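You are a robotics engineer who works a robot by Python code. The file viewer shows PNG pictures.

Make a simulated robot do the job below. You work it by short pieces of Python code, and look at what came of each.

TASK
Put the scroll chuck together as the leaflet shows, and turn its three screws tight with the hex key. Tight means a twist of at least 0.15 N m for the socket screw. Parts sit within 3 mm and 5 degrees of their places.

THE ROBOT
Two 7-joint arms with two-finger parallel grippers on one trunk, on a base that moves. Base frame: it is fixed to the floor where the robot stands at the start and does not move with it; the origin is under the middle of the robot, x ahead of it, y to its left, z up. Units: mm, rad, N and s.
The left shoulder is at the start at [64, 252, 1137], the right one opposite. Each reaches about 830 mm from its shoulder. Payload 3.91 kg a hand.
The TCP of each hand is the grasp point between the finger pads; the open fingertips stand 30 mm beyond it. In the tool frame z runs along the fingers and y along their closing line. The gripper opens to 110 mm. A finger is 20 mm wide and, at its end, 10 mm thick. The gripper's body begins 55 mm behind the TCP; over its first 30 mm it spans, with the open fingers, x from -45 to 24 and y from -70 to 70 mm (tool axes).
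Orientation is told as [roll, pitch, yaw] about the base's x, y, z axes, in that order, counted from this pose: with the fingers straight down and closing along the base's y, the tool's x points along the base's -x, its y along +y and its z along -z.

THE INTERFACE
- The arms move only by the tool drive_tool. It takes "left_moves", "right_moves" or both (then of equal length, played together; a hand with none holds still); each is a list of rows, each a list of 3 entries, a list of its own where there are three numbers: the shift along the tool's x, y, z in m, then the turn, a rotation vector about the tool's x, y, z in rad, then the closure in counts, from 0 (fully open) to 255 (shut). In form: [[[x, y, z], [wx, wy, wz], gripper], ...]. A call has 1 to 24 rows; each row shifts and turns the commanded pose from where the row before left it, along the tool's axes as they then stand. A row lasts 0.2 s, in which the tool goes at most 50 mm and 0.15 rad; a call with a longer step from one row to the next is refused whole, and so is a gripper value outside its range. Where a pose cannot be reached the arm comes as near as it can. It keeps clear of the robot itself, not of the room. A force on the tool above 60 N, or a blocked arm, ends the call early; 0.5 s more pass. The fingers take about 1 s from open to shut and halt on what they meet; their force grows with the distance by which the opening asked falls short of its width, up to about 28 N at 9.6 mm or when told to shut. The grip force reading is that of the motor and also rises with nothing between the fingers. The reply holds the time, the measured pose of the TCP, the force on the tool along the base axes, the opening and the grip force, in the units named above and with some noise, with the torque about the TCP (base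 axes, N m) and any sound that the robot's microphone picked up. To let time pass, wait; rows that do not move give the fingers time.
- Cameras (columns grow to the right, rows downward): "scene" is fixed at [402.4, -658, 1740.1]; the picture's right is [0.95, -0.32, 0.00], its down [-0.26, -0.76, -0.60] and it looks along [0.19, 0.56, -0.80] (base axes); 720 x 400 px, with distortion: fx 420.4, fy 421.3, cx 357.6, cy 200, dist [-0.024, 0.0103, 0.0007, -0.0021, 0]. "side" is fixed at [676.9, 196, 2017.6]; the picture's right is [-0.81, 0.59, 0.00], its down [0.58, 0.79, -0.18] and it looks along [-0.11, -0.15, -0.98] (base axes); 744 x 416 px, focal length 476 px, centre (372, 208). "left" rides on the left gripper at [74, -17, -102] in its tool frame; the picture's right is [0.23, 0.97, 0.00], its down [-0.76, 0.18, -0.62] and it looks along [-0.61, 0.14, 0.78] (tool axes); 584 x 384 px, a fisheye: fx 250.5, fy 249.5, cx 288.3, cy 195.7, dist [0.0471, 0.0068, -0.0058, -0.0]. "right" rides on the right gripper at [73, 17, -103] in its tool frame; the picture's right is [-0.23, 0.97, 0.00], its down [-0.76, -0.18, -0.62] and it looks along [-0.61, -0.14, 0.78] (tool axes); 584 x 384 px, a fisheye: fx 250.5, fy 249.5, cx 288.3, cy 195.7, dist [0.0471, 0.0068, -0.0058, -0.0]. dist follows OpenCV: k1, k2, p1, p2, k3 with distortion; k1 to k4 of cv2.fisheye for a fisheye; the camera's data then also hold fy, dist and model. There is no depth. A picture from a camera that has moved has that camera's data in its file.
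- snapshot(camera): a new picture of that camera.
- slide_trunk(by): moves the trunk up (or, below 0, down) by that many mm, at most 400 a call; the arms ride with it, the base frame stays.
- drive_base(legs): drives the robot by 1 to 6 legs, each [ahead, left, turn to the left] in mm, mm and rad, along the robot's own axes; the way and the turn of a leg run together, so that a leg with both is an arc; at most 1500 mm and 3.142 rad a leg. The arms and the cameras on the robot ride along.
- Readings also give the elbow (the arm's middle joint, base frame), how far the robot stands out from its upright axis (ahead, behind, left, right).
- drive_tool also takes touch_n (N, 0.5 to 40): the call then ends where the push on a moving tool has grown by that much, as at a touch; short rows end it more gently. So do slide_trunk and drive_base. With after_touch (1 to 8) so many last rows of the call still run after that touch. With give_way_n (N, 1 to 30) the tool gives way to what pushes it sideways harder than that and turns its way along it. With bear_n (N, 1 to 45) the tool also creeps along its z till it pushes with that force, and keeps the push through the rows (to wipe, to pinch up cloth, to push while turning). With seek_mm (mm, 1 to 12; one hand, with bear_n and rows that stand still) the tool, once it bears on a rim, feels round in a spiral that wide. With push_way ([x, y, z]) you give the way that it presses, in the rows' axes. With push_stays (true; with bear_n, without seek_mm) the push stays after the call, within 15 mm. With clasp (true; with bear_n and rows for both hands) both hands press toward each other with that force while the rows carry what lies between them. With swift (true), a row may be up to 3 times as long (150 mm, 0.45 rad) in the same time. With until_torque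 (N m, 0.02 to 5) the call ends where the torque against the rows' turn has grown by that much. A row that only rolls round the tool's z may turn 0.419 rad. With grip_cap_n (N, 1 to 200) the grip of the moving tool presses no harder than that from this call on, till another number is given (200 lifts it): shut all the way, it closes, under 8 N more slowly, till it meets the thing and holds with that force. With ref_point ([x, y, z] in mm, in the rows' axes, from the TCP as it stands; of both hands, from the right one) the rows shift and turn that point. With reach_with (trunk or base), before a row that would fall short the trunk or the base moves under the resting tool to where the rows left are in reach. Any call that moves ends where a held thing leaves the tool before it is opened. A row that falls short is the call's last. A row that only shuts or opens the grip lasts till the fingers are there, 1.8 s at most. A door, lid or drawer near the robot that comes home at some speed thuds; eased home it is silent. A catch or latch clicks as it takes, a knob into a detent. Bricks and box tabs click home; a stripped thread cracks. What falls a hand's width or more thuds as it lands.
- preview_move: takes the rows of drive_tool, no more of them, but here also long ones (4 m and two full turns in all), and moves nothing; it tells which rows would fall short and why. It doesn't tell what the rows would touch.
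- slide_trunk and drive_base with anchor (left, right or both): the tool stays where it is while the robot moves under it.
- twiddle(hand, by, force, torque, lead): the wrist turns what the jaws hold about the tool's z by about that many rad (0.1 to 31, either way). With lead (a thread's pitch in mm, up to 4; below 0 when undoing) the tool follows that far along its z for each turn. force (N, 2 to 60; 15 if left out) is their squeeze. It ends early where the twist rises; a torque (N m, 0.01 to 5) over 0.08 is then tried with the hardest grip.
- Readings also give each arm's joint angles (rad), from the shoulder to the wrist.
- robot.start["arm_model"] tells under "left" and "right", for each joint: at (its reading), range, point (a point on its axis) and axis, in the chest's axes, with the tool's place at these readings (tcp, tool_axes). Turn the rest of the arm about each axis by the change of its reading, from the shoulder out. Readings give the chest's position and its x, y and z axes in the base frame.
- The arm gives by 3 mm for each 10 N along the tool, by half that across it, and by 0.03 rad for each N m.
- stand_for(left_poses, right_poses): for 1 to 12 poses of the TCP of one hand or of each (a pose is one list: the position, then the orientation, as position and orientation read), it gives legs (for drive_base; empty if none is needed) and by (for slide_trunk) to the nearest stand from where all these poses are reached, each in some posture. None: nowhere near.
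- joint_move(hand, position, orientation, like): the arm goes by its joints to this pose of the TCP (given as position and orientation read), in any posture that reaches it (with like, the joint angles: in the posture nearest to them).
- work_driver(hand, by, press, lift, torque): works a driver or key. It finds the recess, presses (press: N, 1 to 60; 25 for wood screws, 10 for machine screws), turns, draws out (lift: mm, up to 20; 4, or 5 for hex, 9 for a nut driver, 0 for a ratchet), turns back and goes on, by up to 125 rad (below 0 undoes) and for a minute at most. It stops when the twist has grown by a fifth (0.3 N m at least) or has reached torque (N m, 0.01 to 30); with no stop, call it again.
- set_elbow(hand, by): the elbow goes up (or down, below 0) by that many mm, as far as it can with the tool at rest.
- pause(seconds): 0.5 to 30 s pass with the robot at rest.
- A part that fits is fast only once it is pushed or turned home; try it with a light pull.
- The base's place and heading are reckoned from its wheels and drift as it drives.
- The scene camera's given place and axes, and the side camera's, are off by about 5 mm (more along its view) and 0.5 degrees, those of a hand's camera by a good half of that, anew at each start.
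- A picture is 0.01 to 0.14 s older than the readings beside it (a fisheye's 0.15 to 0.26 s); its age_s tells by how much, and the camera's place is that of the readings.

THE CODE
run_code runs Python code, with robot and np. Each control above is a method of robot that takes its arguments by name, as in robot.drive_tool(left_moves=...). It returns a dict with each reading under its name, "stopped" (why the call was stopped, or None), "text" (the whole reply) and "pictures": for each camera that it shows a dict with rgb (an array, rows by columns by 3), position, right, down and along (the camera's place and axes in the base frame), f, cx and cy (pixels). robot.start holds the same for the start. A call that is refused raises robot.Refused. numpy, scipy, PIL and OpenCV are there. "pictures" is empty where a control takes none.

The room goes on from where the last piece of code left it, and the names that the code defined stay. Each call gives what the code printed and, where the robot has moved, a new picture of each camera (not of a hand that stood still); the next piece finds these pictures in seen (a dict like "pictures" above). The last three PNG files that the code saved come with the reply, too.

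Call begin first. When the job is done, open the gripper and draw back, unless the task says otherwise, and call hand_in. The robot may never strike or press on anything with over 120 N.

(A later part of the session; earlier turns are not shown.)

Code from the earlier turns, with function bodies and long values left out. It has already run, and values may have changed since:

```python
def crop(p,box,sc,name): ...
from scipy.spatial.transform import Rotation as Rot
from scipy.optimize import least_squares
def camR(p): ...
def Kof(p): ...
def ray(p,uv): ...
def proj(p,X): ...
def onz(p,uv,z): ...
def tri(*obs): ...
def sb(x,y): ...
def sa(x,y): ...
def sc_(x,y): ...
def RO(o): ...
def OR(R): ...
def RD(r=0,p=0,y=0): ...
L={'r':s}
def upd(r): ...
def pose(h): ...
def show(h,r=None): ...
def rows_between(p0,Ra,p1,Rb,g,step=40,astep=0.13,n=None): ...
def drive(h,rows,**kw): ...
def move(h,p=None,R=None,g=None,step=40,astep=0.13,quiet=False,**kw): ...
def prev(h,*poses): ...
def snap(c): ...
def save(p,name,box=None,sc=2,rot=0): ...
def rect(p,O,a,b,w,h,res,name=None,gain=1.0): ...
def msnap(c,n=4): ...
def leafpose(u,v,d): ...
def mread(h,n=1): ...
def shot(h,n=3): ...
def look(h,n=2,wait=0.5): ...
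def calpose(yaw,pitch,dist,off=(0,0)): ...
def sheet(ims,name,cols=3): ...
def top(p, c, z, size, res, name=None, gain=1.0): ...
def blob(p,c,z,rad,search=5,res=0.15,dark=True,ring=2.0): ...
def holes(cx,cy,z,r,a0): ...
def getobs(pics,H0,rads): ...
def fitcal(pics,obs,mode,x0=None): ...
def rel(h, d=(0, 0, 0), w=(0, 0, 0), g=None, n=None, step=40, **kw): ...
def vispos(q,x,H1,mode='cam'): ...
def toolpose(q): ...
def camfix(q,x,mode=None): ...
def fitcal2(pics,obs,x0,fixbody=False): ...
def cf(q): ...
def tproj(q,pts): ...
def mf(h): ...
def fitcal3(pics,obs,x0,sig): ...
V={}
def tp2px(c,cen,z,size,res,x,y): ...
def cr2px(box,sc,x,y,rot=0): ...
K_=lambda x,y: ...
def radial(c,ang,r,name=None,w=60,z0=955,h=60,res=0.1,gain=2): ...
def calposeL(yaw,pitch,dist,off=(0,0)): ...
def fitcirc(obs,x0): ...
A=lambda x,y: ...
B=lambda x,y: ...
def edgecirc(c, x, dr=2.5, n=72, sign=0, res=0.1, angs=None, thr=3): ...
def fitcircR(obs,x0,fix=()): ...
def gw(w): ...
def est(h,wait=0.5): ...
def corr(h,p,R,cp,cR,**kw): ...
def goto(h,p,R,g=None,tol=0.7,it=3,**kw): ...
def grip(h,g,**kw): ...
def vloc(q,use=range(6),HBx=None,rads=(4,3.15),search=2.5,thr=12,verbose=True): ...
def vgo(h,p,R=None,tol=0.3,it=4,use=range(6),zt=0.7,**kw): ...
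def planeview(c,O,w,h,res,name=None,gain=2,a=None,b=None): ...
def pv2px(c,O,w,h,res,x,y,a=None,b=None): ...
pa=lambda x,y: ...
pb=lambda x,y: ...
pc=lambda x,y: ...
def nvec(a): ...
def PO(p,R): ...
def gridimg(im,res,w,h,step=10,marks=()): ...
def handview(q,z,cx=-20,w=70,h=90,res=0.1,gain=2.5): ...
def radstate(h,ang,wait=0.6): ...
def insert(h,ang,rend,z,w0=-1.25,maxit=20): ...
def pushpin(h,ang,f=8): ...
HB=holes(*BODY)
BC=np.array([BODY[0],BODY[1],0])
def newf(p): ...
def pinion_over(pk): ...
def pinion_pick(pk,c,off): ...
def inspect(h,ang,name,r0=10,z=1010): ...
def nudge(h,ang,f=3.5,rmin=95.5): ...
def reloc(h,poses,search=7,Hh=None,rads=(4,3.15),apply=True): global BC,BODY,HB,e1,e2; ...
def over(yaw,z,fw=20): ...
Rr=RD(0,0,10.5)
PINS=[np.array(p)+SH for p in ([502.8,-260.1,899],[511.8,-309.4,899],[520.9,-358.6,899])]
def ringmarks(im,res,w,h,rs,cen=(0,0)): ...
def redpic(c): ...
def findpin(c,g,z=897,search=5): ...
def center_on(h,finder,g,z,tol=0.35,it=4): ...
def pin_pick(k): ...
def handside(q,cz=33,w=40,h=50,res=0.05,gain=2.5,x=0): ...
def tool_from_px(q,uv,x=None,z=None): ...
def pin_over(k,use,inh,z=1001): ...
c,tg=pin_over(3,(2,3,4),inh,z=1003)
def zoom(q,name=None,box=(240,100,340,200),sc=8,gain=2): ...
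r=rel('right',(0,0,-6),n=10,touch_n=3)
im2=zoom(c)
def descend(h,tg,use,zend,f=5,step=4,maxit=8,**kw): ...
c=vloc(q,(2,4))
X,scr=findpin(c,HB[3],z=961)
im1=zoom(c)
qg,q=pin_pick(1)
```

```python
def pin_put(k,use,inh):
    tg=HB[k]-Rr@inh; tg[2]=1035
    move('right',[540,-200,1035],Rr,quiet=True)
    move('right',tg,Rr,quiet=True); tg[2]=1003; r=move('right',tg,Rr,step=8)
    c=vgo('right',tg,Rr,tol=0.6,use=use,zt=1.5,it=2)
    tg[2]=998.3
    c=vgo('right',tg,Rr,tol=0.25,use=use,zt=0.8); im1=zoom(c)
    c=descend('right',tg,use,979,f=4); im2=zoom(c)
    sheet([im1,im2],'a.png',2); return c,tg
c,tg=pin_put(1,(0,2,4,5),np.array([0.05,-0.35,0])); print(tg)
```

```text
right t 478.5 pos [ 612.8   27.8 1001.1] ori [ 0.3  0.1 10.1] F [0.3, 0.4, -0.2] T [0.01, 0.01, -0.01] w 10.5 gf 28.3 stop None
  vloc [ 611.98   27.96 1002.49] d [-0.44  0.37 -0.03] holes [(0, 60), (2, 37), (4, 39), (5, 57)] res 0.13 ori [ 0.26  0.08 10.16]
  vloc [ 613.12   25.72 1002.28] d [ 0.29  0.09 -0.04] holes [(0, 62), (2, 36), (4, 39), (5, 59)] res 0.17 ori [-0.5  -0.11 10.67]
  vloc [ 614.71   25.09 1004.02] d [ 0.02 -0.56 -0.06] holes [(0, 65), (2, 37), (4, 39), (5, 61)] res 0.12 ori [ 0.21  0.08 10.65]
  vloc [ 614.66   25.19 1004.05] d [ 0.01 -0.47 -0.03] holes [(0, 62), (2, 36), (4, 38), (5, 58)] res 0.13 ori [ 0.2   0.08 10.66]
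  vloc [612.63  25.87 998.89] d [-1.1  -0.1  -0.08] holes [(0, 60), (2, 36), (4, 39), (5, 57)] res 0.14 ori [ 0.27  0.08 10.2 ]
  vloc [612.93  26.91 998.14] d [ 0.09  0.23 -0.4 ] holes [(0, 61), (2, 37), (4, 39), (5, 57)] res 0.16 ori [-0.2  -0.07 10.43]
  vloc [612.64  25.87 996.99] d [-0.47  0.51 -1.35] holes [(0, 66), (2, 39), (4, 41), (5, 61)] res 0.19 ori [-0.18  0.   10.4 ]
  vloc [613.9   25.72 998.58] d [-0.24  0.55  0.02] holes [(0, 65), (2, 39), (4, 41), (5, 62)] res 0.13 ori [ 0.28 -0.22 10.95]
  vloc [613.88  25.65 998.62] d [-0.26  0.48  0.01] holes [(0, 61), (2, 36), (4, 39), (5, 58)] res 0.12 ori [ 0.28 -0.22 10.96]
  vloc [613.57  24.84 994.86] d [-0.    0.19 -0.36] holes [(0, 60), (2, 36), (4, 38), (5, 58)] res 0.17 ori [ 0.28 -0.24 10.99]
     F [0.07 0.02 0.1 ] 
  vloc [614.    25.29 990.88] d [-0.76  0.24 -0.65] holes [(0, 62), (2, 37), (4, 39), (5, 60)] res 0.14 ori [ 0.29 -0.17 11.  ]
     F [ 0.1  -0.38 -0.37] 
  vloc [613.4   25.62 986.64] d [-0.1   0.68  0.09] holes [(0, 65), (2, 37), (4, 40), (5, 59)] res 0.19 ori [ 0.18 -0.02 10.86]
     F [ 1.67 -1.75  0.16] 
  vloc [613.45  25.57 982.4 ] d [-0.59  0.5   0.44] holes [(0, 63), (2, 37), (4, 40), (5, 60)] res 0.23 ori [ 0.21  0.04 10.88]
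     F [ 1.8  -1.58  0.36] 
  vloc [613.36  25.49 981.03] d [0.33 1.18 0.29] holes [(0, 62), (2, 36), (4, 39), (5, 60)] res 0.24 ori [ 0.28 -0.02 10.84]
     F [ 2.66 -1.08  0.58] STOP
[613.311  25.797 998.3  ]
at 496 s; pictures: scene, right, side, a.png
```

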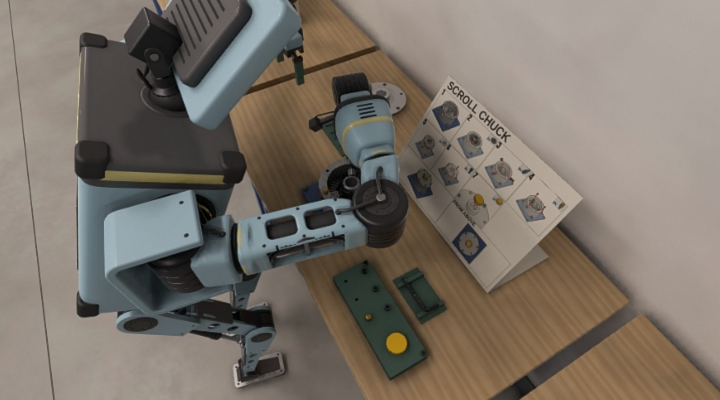

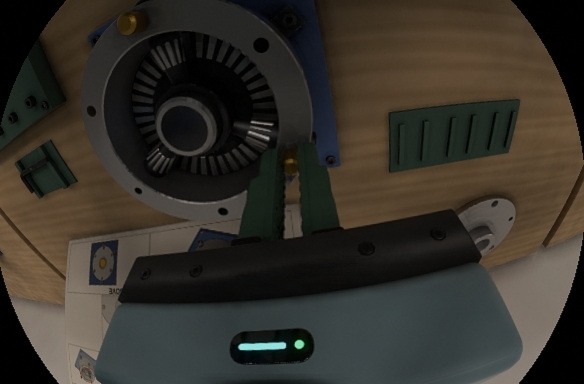

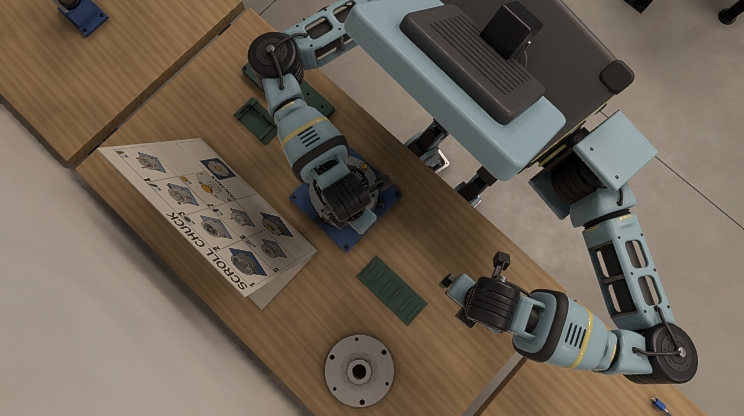

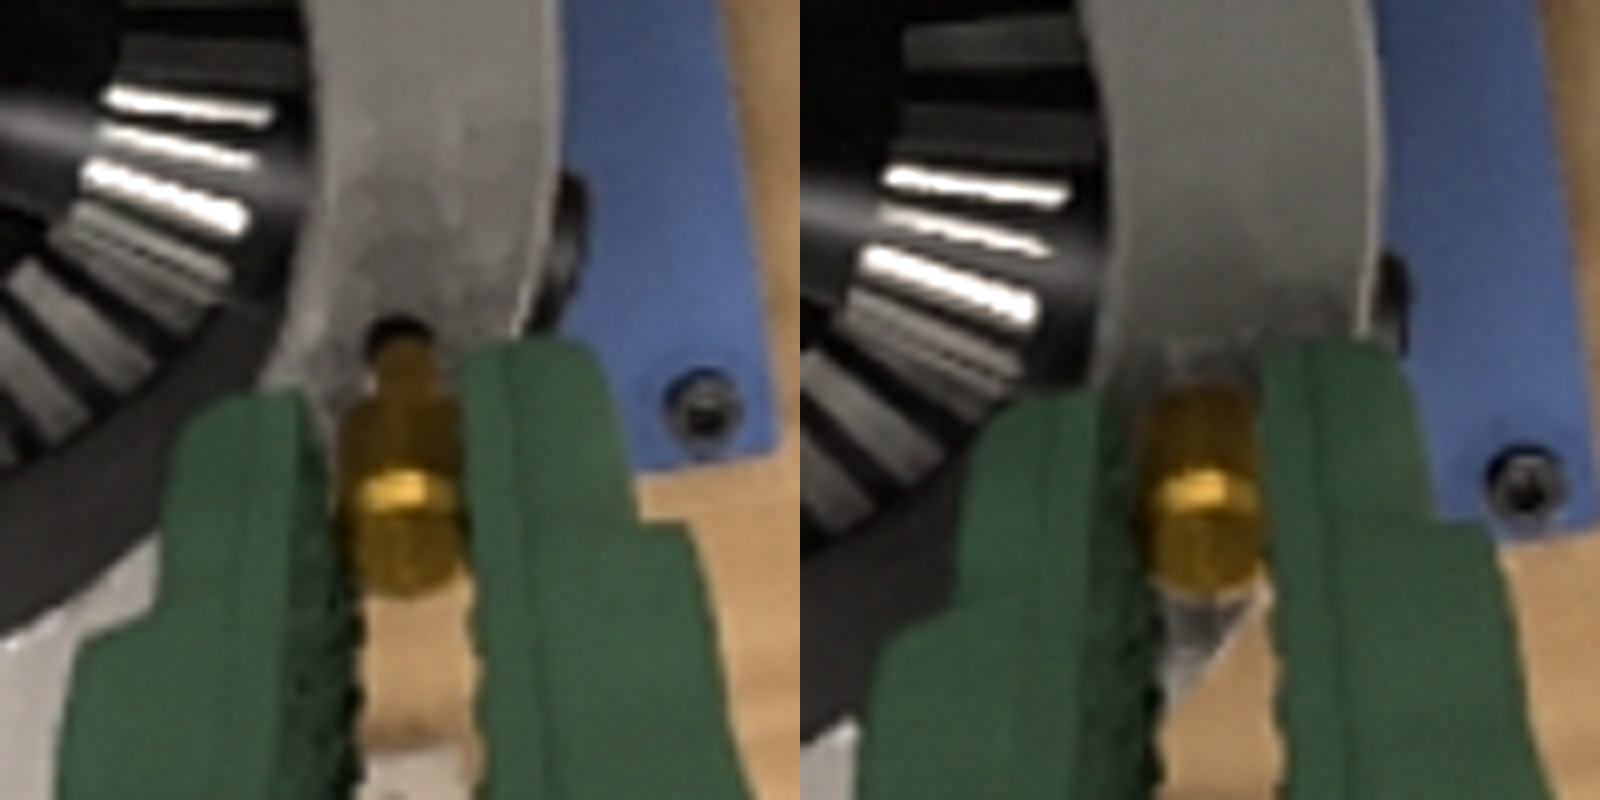

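```python
def vgo(h,p,R=None,tol=0.3,it=4,use=range(6),zt=0.7,atol=0.55,**kw):
    for i in range(it+1):
        q=look(h,2); c=vloc(q,use,**kw); d=np.array(p)-c['cp']
        w=np.zeros(3) if R is None else Rot.from_matrix(R@c['cR'].T).as_rotvec()
        if np.linalg.norm(w)<np.radians(atol): w=np.zeros(3)
        if (np.linalg.norm(d[:2])<tol and abs(d[2])<zt and not w.any()) or i==it: break
        if np.linalg.norm(d)<2: d*=0.8
        rel(h,d,w*0.7,step=3)
    return c
grip('right',gw(26)); rel('right',(0,0,25),n=4); q=look('right',3); c=vloc(q,(0,2,4,5)); X,scr=findpin(c,HB[1],z=961); print('pin top',X-HB[1],scr); im0=zoom(c)
rel('right',(0,0,20),n=1)
move('right',[530,-200,1025],Rr,quiet=True); move('right',PINS[2]+[0,0,50],Rr)
qg,q=pin_pick(2)
sheet([im0,zoom(q)],'b.png',2)
c,tg=pin_put(5,(0,2,4),np.array([0.25,0.2,0])); print(tg)
```

```text
right t 497.0 pos [611.7  25.4 980.5] ori [ 0.3  0.1 10.9] F [-0.4, 0.4, 0.6] T [-0.03, 0.0, 0.0] w 25.4 gf 0.1 stop None
  vloc [ 613.5    26.18 1006.86] d [0.35 0.74 0.3 ] holes [(0, 53), (2, 36), (4, 38), (5, 58)] res 0.34 ori [ 0.24  0.02 10.87]
pin top [-0.318  0.949 13.05 ] 49.307747393516685
right t 502.7 pos [ 519.9 -355.3  945.9] ori [-0.1 -0.1 10.5] F [0.3, 0.0, -0.5] T [0.0, -0.03, 0.0] w 25.4 gf 0.1 stop None
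   off [  3.27  -2.93 -11.44] 73
   off [-0.71  0.7  -1.23] 65
   off [ -0.7    0.71 -18.73] 65
   off [-0.22  0.2  -2.  ] 60
   off [1.35 0.26 0.04] 65
   off [-0.01 -0.37  1.1 ] 67
right t 509.7 pos [ 525.1 -357.4  917.1] ori [ 0.1  0.2 10.5] F [-0.9, 0.6, 0.2] T [0.0, 0.0, 0.05] w 10.6 gf 28.0 stop None
in hand [ 0.122 -0.267 19.276] [ 525.506 -358.113  916.276] [ 0.15  0.04 -0.3 ]
right t 511.8 pos [ 525.7 -358.6  923.7] ori [ 0.1  0.2 10.5] F [0.2, 0.8, 0.0] T [-0.01, 0.01, -0.02] w 10.6 gf 27.5 stop None
right t 514.9 pos [ 525.2 -358.  1016.9] ori [ 0.1  0.2 10.4] F [0.1, -0.4, 0.0] T [0.0, -0.02, 0.01] w 10.6 gf 27.6 stop None
right t 518.8 pos [ 640.1  -94.1 1005.2] ori [ 0.1 -0.1 10.4] F [0.0, -0.1, 0.5] T [0.02, 0.01, 0.0] w 10.6 gf 28.4 stop None
  vloc [ 639.09  -94.52 1004.18] d [-0.45  0.31 -1.16] holes [(0, 62), (2, 48), (4, 40)] res 0.07 ori [ 0.04 -0.12 10.39]
  vloc [ 637.61  -94.05 1001.97] d [ 0.16 -0.68 -0.37] holes [(0, 61), (2, 47), (4, 39)] res 0.07 ori [ 0.05 -0.14 10.37]
  vloc [ 635.41  -94.49 1002.9 ] d [ 0.04 -0.26 -0.36] holes [(0, 65), (2, 51), (4, 40)] res 0.11 ori [ 0.07 -0.17 10.35]
  vloc [ 635.35  -94.44 1002.85] d [ 0.03 -0.27 -0.41] holes [(0, 63), (2, 49), (4, 39)] res 0.12 ori [ 0.07 -0.17 10.35]
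  vloc [636.44 -94.67 999.36] d [-0.47 -0.83 -0.2 ] holes [(0, 63), (2, 49), (4, 39)] res 0.09 ori [ 0.06 -0.16 10.34]
  vloc [635.6  -94.02 998.47] d [ 0.06 -0.41  0.35] holes [(0, 65), (2, 50), (4, 41)] res 0.08 ori [-0.   -0.15 10.92]
  vloc [634.29 -94.58 998.4 ] d [-0.75  0.56  0.39] holes [(0, 65), (2, 52), (4, 40)] res 0.07 ori [-0.03 -0.14 10.91]
  vloc [635.29 -93.72 998.37] d [ 0.69  0.16 -0.84] holes [(0, 62), (2, 48), (4, 39)] res 0.09 ori [-0.01 -0.15 10.9 ]
  vloc [635.31 -93.77 998.35] d [ 0.72  0.16 -0.86] holes [(0, 64), (2, 49), (4, 39)] res 0.09 ori [-0.01 -0.15 10.9 ]
  vloc [636.05 -94.77 994.32] d [-0.3   0.28 -0.15] holes [(0, 59), (2, 45), (4, 37)] res 0.13 ori [-0.06 -0.15 10.94]
     F [-0.11 -0.02 -0.25] 
  vloc [635.84 -93.93 989.38] d [-0.   -0.02  0.51] holes [(0, 64), (2, 49), (4, 39)] res 0.05 ori [-0.03 -0.15 10.87]
     F [ 0.68 -0.03 -0.29] 
  vloc [635.82 -93.92 986.07] d [ 0.24 -0.71  0.46] holes [(0, 65), (2, 49), (4, 39)] res 0.17 ori [-0.03 -0.14 10.97]
     F [ 0.34 -0.17 -0.52] 
  vloc [635.79 -94.38 981.78] d [-0.01 -0.8  -0.04] holes [(0, 64), (2, 49), (4, 39)] res 0.09 ori [-0.02 -0.16 10.91]
     F [ 0.3   0.12 -0.18] 
  vloc [635.74 -94.56 978.76] d [-0.05 -0.28 -0.89] holes [(0, 67), (2, 52), (4, 40)] res 0.06 ori [ 0.11 -0.23 10.89]
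     F [1.34 1.7  2.4 ] 
[635.72 -94.34 998.3 ]
at 537 s; pictures: scene, right, side, b.png, a.png
```

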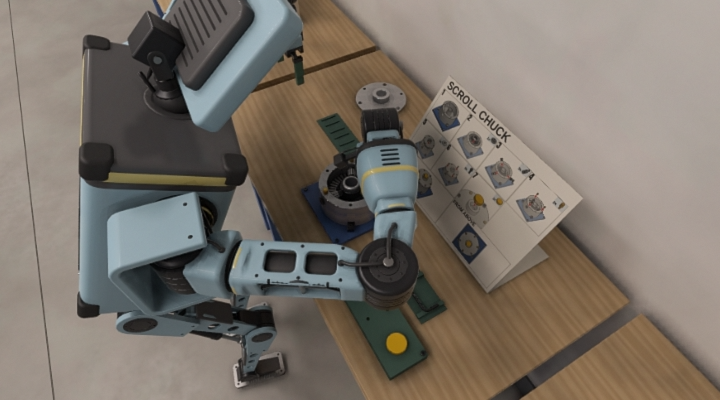

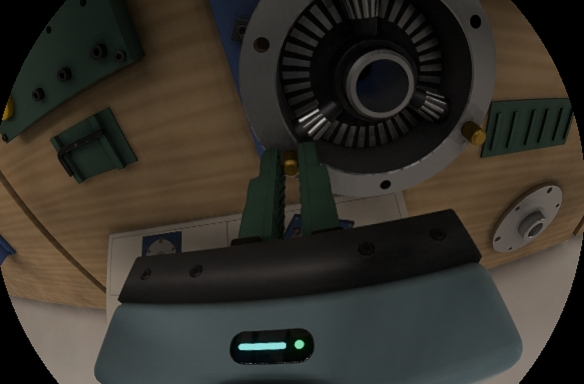

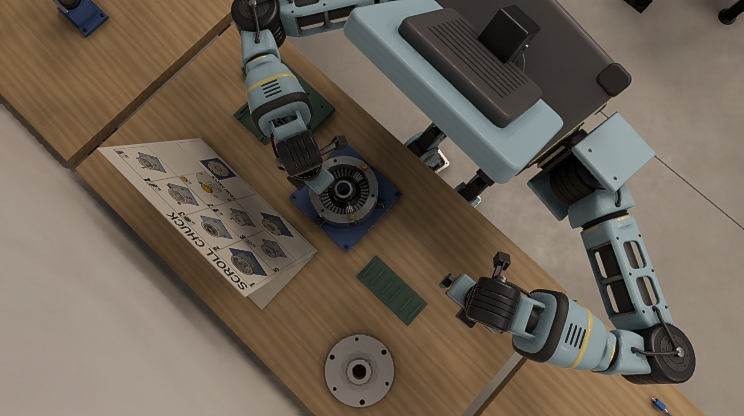

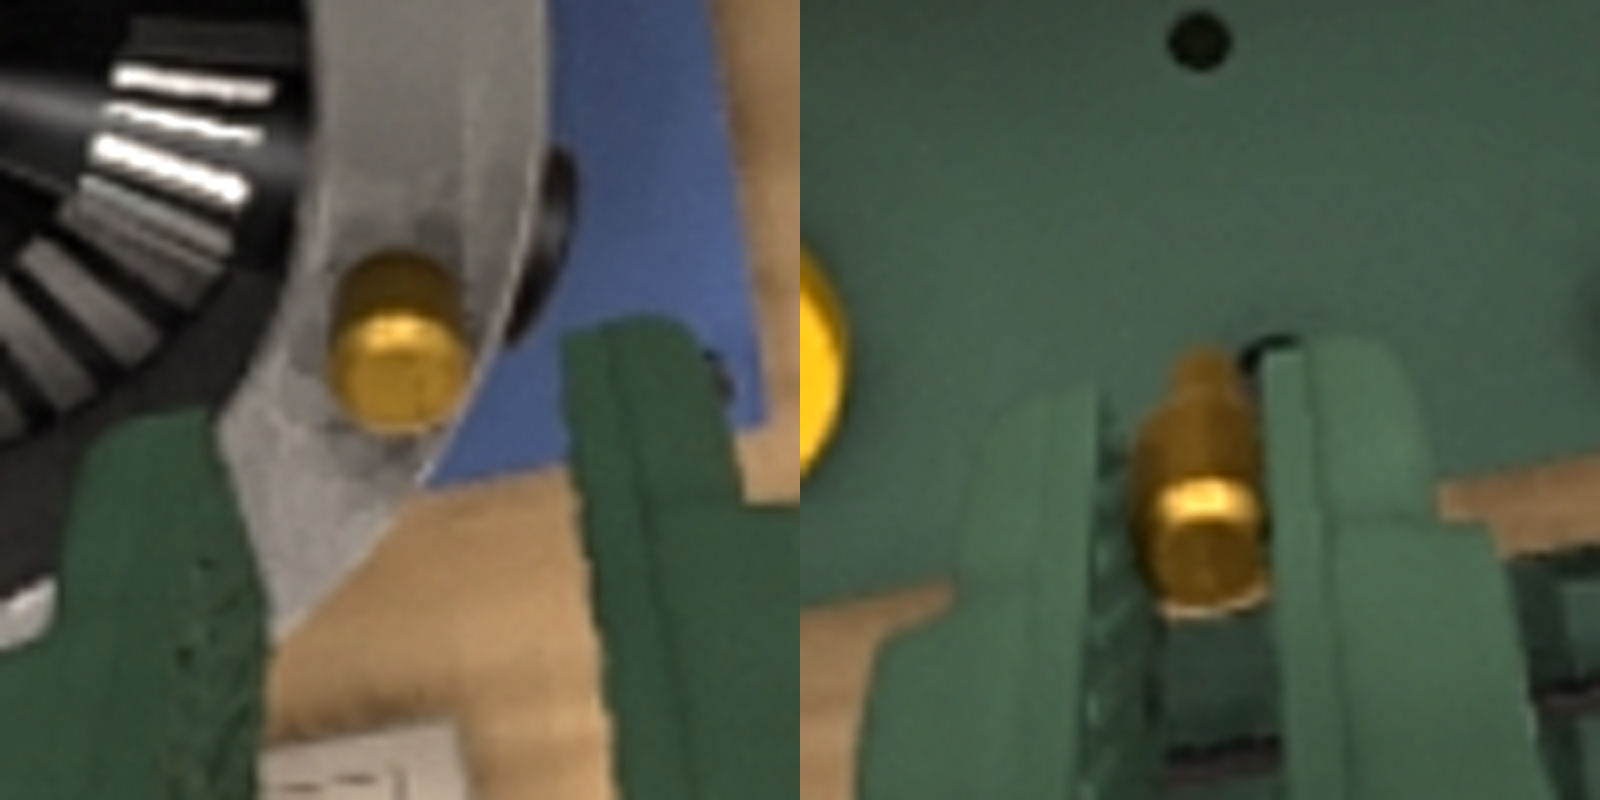

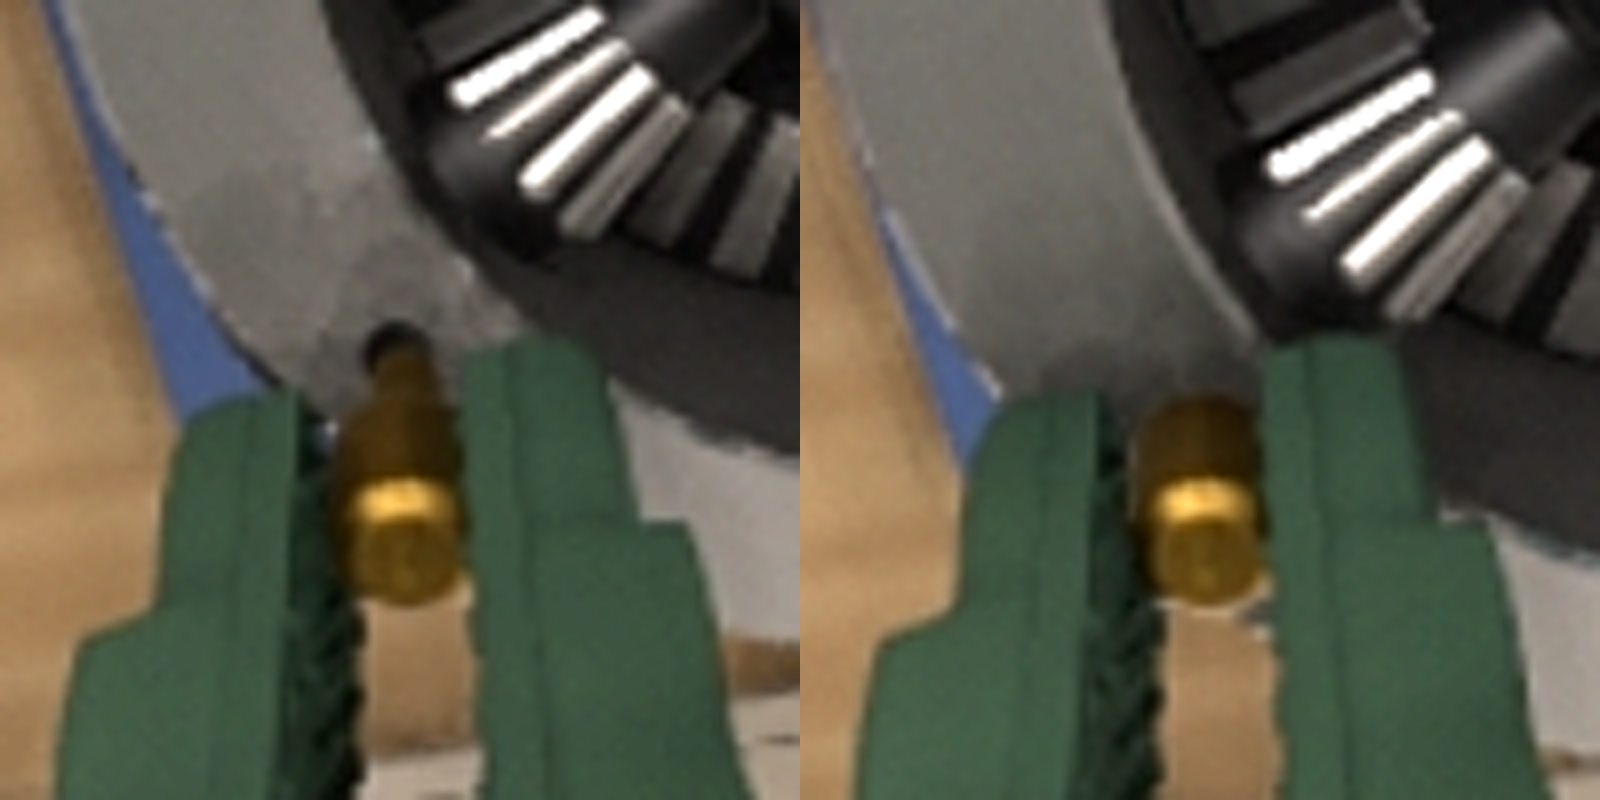

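```python
grip('right',gw(26)); rel('right',(0,0,30),n=4); grip('right',255)
for k,use in ((5,(0,2,4)),(1,(0,2,4)),(3,(2,4))):
    move('right',HB[k]+[0,0,62],Rr,quiet=True); move('right',HB[k]+[0,0,50],Rr,quiet=True)
    r=rel('right',(0,0,-12),n=12,touch_n=8); c=vloc(look('right',2),use); print(k,mf('right'),bool(r['stopped']))
    rel('right',(0,0,-2),n=3); c=vloc(look('right',2),use); print(k,mf('right'))
    rel('right',(0,0,20),n=2)
move('right',BC+[10,0,1040],Rr,g=0); q=look('right',3); c=vloc(q,(0,2,4)); top(c,BC,948,190,0.19,'a.png',1.8);
```

```text
right t 537.7 pos [635.7 -94.  978.4] ori [ 0.1 -0.2 10.9] F [0.0, 0.2, 1.0] T [-0.02, 0.03, 0.0] w 25.3 gf 0.0 stop None
right t 539.7 pos [ 636.4  -95.4 1009.4] ori [ 0.1 -0.2 10.9] F [0.8, 0.1, 0.6] T [-0.04, 0.0, -0.01] w 0.1 gf 21.7 stop None
  vloc [635.16 -92.2  992.9 ] d [ 0.26 -0.59 -0.42] holes [(0, 63), (2, 49), (4, 39)] res 0.05 ori [-0.04  0.16 10.35]
5 [0.42 0.36 0.22] True
  vloc [634.99 -92.14 992.79] d [-0.12 -0.73 -0.23] holes [(0, 66), (2, 52), (4, 41)] res 0.15 ori [ 0.   -0.08 10.41]
5 [ 2.45 -0.35  4.29]
  vloc [615.43  29.   993.02] d [-0.23 -0.3  -0.23] holes [(0, 67), (2, 41), (4, 41)] res 0.13 ori [ 0.43 -0.08 10.91]
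1 [ 0.21 -0.43  0.19] True
  vloc [615.53  29.   992.95] d [-0.2  -0.25 -0.22] holes [(0, 60), (2, 34), (4, 36)] res 0.13 ori [ 0.43 -0.1  10.91]
1 [0.19 0.08 6.62]
  vloc [516.51 -52.55 992.51] d [-0.51  0.05 -0.94] holes [(2, 65), (4, 52)] res 0.07 ori [ 0.    0.03 10.51]
3 [-0.24 -0.09  0.98] True
  vloc [515.62 -52.54 992.59] d [-0.55  0.32 -0.82] holes [(2, 70), (4, 58)] res 0.12 ori [-0.07 -0.37 10.43]
3 [2.75 0.67 4.71]
right t 561.2 pos [ 601.6  -40.3 1041.4] ori [ 0.   0.  10.4] F [-0.2, -0.4, 0.2] T [-0.04, -0.02, 0.0] w 109.7 gf 0.0 stop None
  vloc [ 601.6   -40.83 1039.65] d [ 0.2  -0.1   1.11] holes [(0, 60), (2, 50), (4, 40)] res 0.11 ori [ 0.01  0.04 10.38]
at 562 s; pictures: scene, right, side, a.png
```

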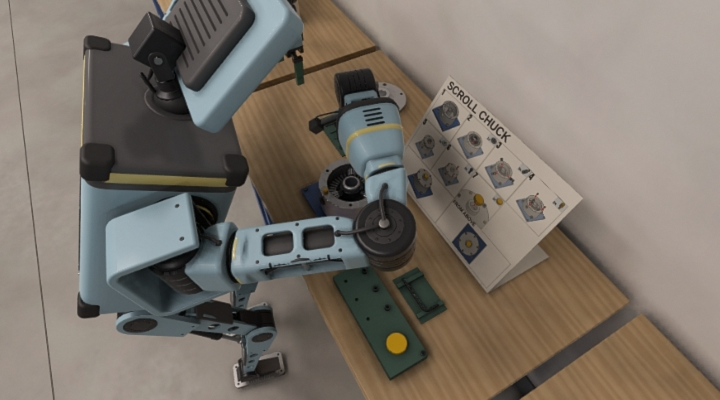

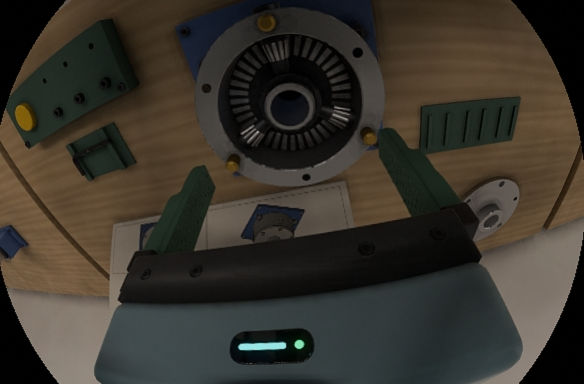

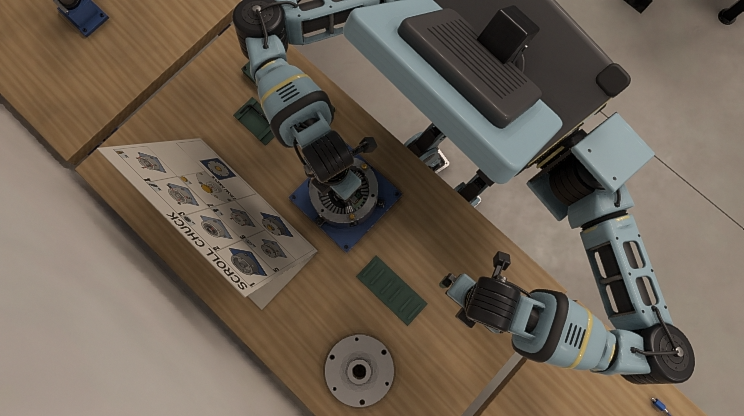

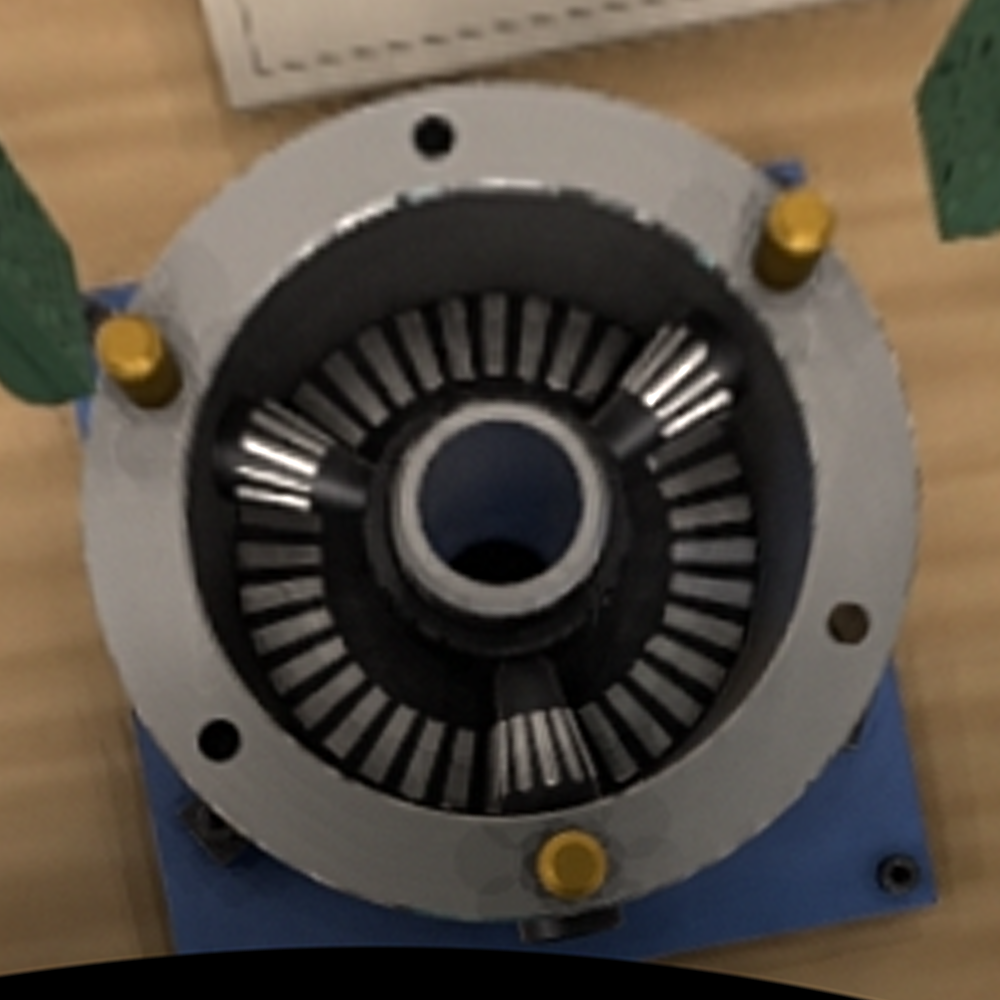

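```python
move('right',[570,-250,1060],Rr,quiet=True); move('right',[570,-400,1060],Rr)
CV=np.array([803,311,868.])
prev('left',([700,311,1020],RD(0,0,10)),([803,311,980],RD(0,0,10)),([803,311,900],RD(0,0,10)))
move('left',[700,311,1020],RD(0,0,10)); move('left',[745,300,960],RD(0,-25,10)); V['c2']=look('left',3)
move('left',[803,311,965],RD(0,0,10)); V['c1']=look('left',3); print(V['c1']['j'])
top(cf(V['c1']),CV,868,190,0.19,'a.png',1.6); save(V['c2'],'b.png',(160,40,420,220),5,180)
```

```text
right t 564.8 pos [ 568.5 -399.7 1059.3] ori [ 0.   0.  10.4] F [-0.3, -0.5, -0.7] T [0.02, 0.0, 0.0] w 109.7 gf 0.1 stop None
every row is in reach
left t 566.3 pos [ 699.6  313.4 1021.4] ori [0.1 0.  9.9] F [-0.2, -0.5, 0.2] T [0.0, 0.01, 0.01] w 110.2 gf 0.1 stop None
left t 567.5 pos [745.9 300.2 958.9] ori [  0.1 -24.9  10. ] F [-0.7, -0.7, 0.5] T [0.02, 0.03, -0.01] w 110.2 gf 0.0 stop None
left t 569.2 pos [802.6 308.  964.3] ori [-0.2  0.4 10.1] F [-0.3, 0.2, -0.1] T [0.03, 0.0, 0.0] w 110.2 gf 0.0 stop None
[2.061, 0.548, -1.567, 1.018, -1.559, 1.599, -2.529]
at 570 s; pictures: scene, right, left, side, a.png, b.png
```

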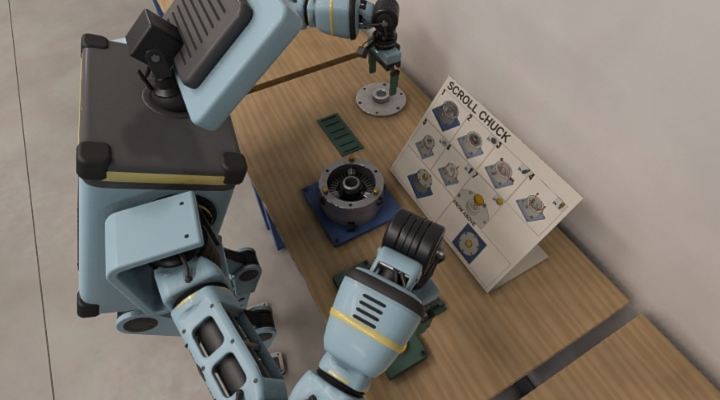

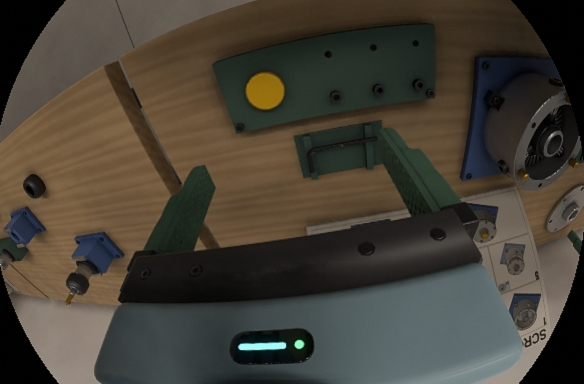

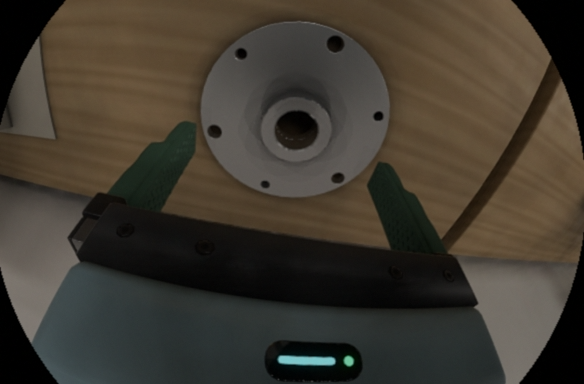

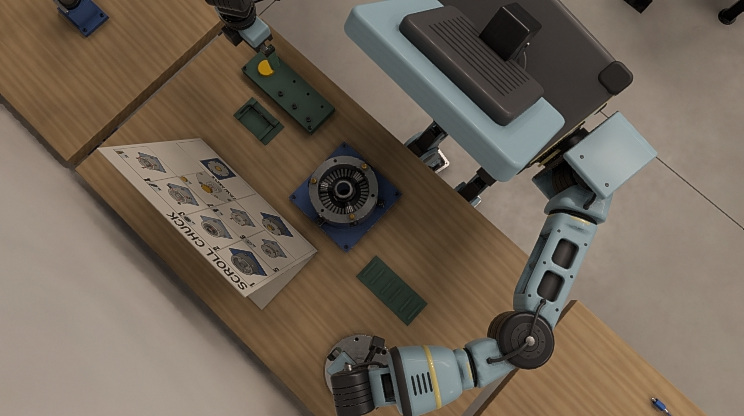

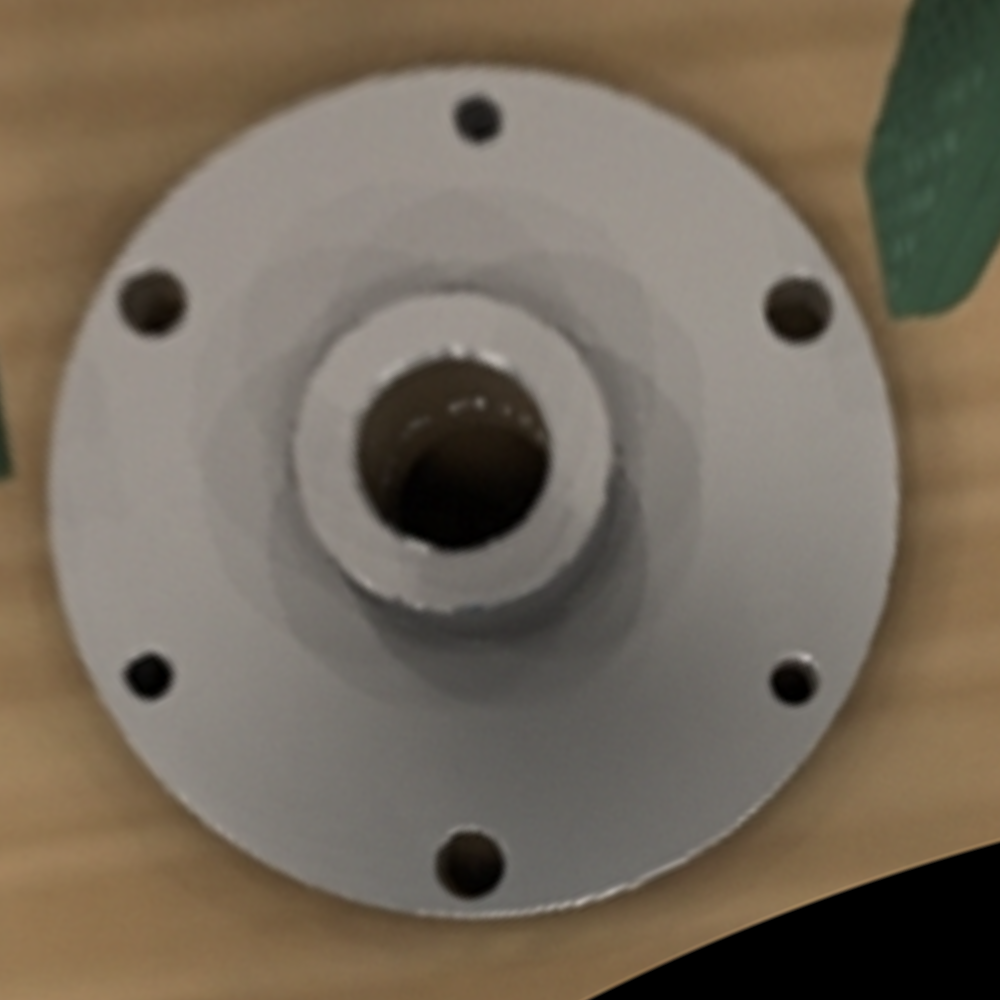

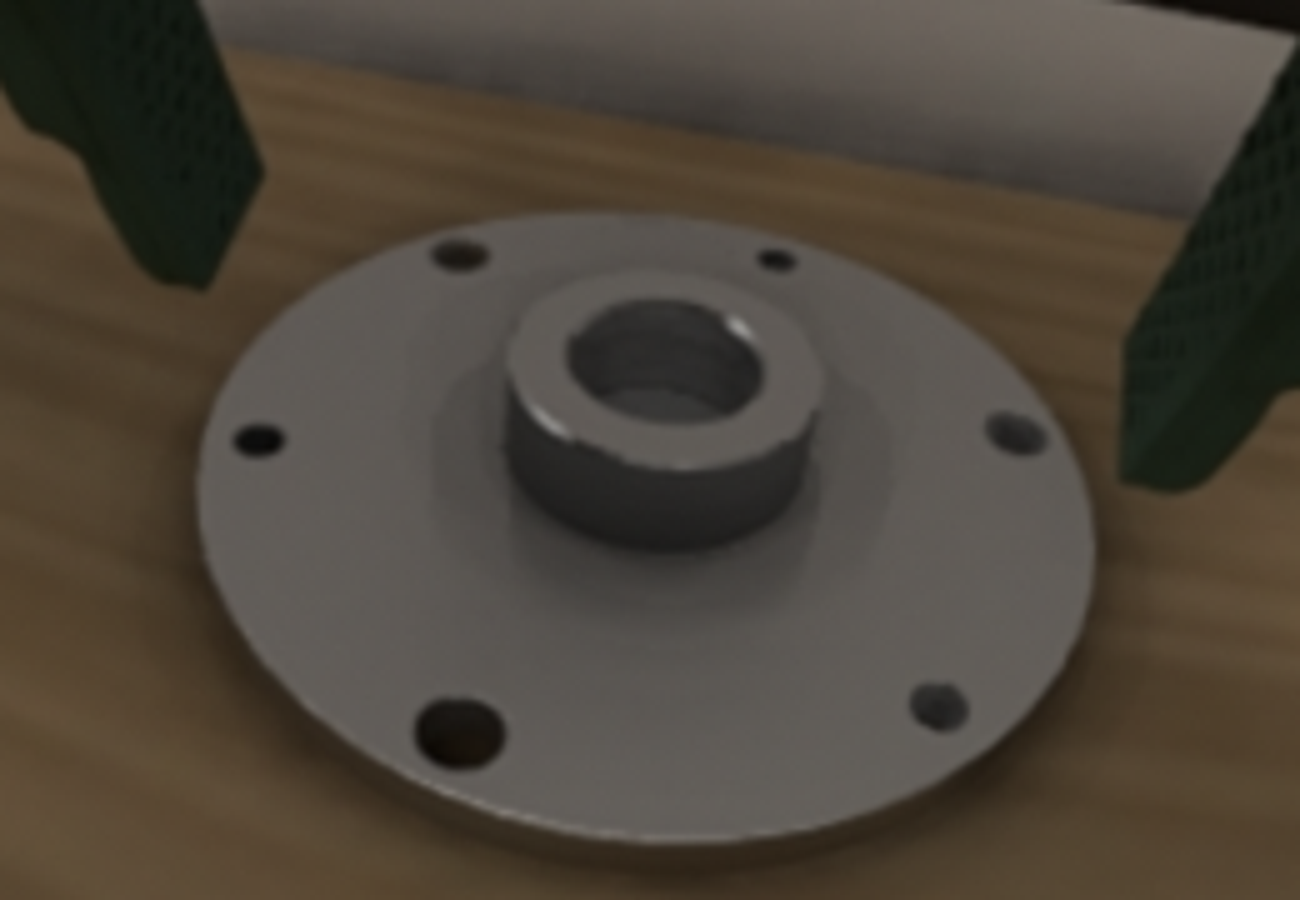

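```python
CRAD=(4.5,6.5)
def coverfit(c,x0,free=(0,1,2,4),search=3,use=range(6)):
    H=holes(*x0); ob=[]
    for k in use:
        uv0=proj(c,H[k])
        if not(6<uv0[1]<225): continue
        X,uv,scr,mn=blob(c,H[k],H[k][2],CRAD[k%2],search=search)
        if scr>12 and np.linalg.norm(X-H[k])<search-0.2: ob.append((k,uv,int(scr)))
    free=list(free)
    def f(v):
        x=np.array(x0,float); x[free]=v; Hh=holes(*x); return np.concatenate([proj(c,Hh[k])-uv for k,uv,_ in ob])
    r=least_squares(f,np.array(x0,float)[free],loss='soft_l1',f_scale=0.3); x=np.array(x0,float); x[free]=r.x
    print('  cover',np.round(x,2),[(k,s_) for k,_,s_ in ob],'res',np.round(np.abs(r.fun).max(),2)); return x
xcv=np.array([804.6,316,869.6,70.24,-0.6])
xa=coverfit(cf(V['c1']),xcv); xb=coverfit(cf(V['c2']),xa)
cs=[cf(V['c1']),cf(V['c2'])]
x=[xa[0],xa[1],889,27]; A=lambda x,y: (cs[0],tp2px(cs[0],CV,868,190,0.19,x,y)); B=lambda x,y: (cs[1],cr2px((160,40,420,220),5,x,y,180))
print('bore',fitcirc([A(357,452),A(551,452),A(454,355),A(454,550),B(567,355),B(764,372),B(660,297),B(672,423)],[804,316,890,16]))
print('boss',fitcirc([A(294,452),A(613,452),A(454,291),A(454,612),B(506,362),B(823,385),B(660,270),B(672,471)],[804,316,890,27]))
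Rc=RD(0,0,xa[4])
move('left',[xa[0],xa[1],930],Rc,g=gw(72))
q=look('left',2); c=cf(q); xc2=coverfit(c,xa); print(c['cp'],np.degrees(OR(c['cR'])),q['j'])
```

```text
cover [803.78 315.8  869.54  70.24  -0.6 ] [(0, 52), (1, 56), (2, 65), (3, 50), (4, 55), (5, 59)] res 0.2
  cover [804.98 315.67 868.58  70.24  -0.52] [(0, 37), (1, 39), (2, 56), (3, 62), (4, 44), (5, 37)] res 0.15
bore (array([803.166, 315.256, 890.763,  16.638]), np.float64(0.36))
boss (array([803.996, 315.582, 889.17 ,  27.168]), np.float64(0.18))
left t 570.4 pos [803.5 317.1 928.3] ori [ 0.4  0.1 -0.3] F [0.0, 0.6, 0.3] T [-0.01, -0.01, 0.01] w 71.9 gf 0.0 stop None
  cover [804.75 314.91 869.89  70.24  -0.53] [(0, 50), (1, 17), (2, 71), (3, 50), (4, 62)] res 0.42
[803.926 317.012 928.473] [ 0.405 -0.062 -0.217] [2.005, 0.557, -1.58, 1.011, -1.585, 1.539, -2.724]
at 571 s; pictures: scene, left, side
```

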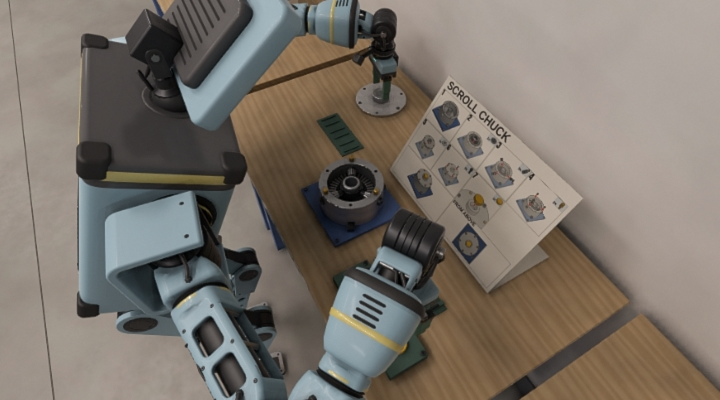

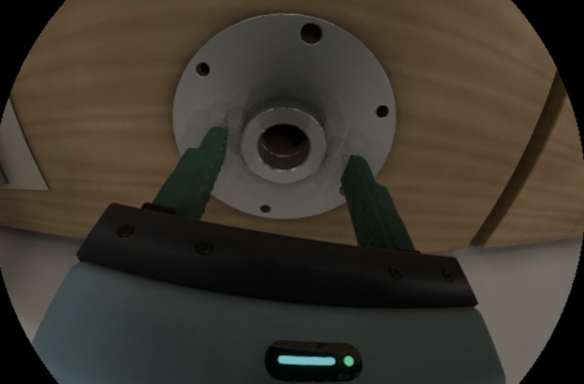

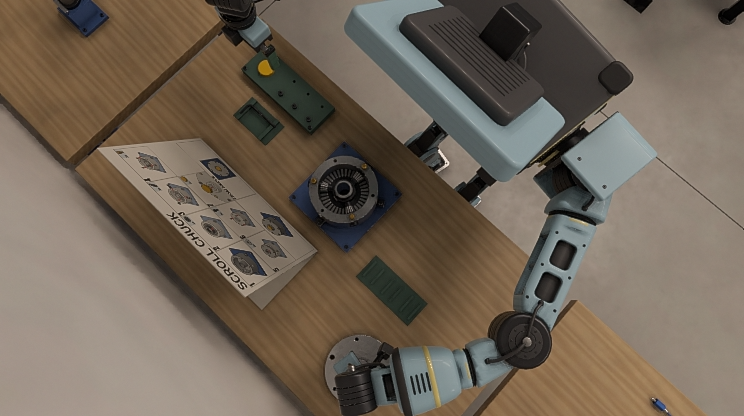

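```python
for i in range(4):
    q=look('left',2); c=cf(q); xc2=coverfit(c,xc2,use=(0,2,3,4)); d=np.array([xc2[0],xc2[1],xc2[2]+33.5])-c['cp']; print(d,np.degrees(OR(c['cR'])))
    if np.linalg.norm(d[:2])<0.5 and abs(d[2])<1: break
    w=Rot.from_matrix(Rc@c['cR'].T).as_rotvec() if i==0 else np.zeros(3)
    rel('left',d,w*0.7,step=5)
grip('left',255); q=look('left',3); c=cf(q); xg=coverfit(c,xc2,use=(0,2,3,4)); print(mf('left'))
rel('left',(0,0,25),n=6); q=look('left',3); c2=cf(q); print(mf('left'),L['r']['left_torque'])
def inhand6(c,Ht,use):
    # Ht: holes in tool frame (guess); fits a 6-dof correction
    ob=[]
    for k in use:
        Xw=c['cp']+c['cR']@Ht[k]; X,uv,scr,mn=blob(c,Xw,Xw[2],CRAD[k%2],search=3); ob.append((k,uv))
    cen=Ht.mean(0)
    def mk_(v): return cen+v[:3]+(Ht-cen)@Rot.from_rotvec(v[3:]).as_matrix().T
    def f(v):
        H=mk_(v); return np.concatenate([proj(c,c['cp']+c['cR']@H[k])-uv for k,uv in ob])
    r=least_squares(f,np.zeros(6),x_scale=[1,1,1,.01,.01,.01]); print('  inhand',np.round(r.x[:3],2),np.round(np.degrees(r.x[3:]),2),'res',np.round(np.abs(r.fun).max(),2)); return mk_(r.x)
Ht=(holes(*xg)-c['cp'])@c['cR']; print(Ht.mean(0)); inhand6(c,Ht,(0,2,3,4)); inhand6(c2,Ht,(0,2,3,4))
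```

```text
cover [805.02 314.72 869.8   70.24  -0.51] [(0, 49), (2, 69), (3, 49), (4, 62)] res 0.17
[  0.744  -1.89  -25.278] [ 0.402 -0.066 -0.212]
  cover [805.09 314.88 868.9   70.24  -0.54] [(2, 66), (3, 44), (4, 56)] res 0.14
[ 0.145 -1.205 -1.635] [-0.215 -0.225 -0.803]
  cover [803.76 315.87 869.65  70.24  -0.44] [(2, 72), (3, 48), (4, 62)] res 0.14
[-0.505  0.099 -0.756] [-0.175 -0.248 -0.72 ]
  cover [804.6  314.74 869.13  70.24  -0.54] [(2, 71), (3, 48), (4, 61)] res 0.17
[-0.176  1.126 -0.636] [-0.18  -0.256 -0.793]
left t 576.8 pos [803.9 314.8 902.5] ori [-0.2 -0.2 -0.9] F [0.6, -0.1, 0.1] T [-0.01, -0.02, 0.01] w 53.7 gf 28.2 stop None
  cover [804.59 315.01 869.96  70.24  -0.52] [(2, 74), (3, 50), (4, 64)] res 0.11
[ 0.15 -0.44 -0.26]
[  0.27  -0.33 -16.84] [0.01, -0.02, 0.0]
[-0.307  0.301 33.135]
  inhand [-0.   -0.09  0.08] [-0.16  0.13  0.03] res 0.16
  inhand [-0.03 -0.06  0.31] [-0.09 -0.19  0.  ] res 0.27
at 580 s; pictures: scene, left, side
```

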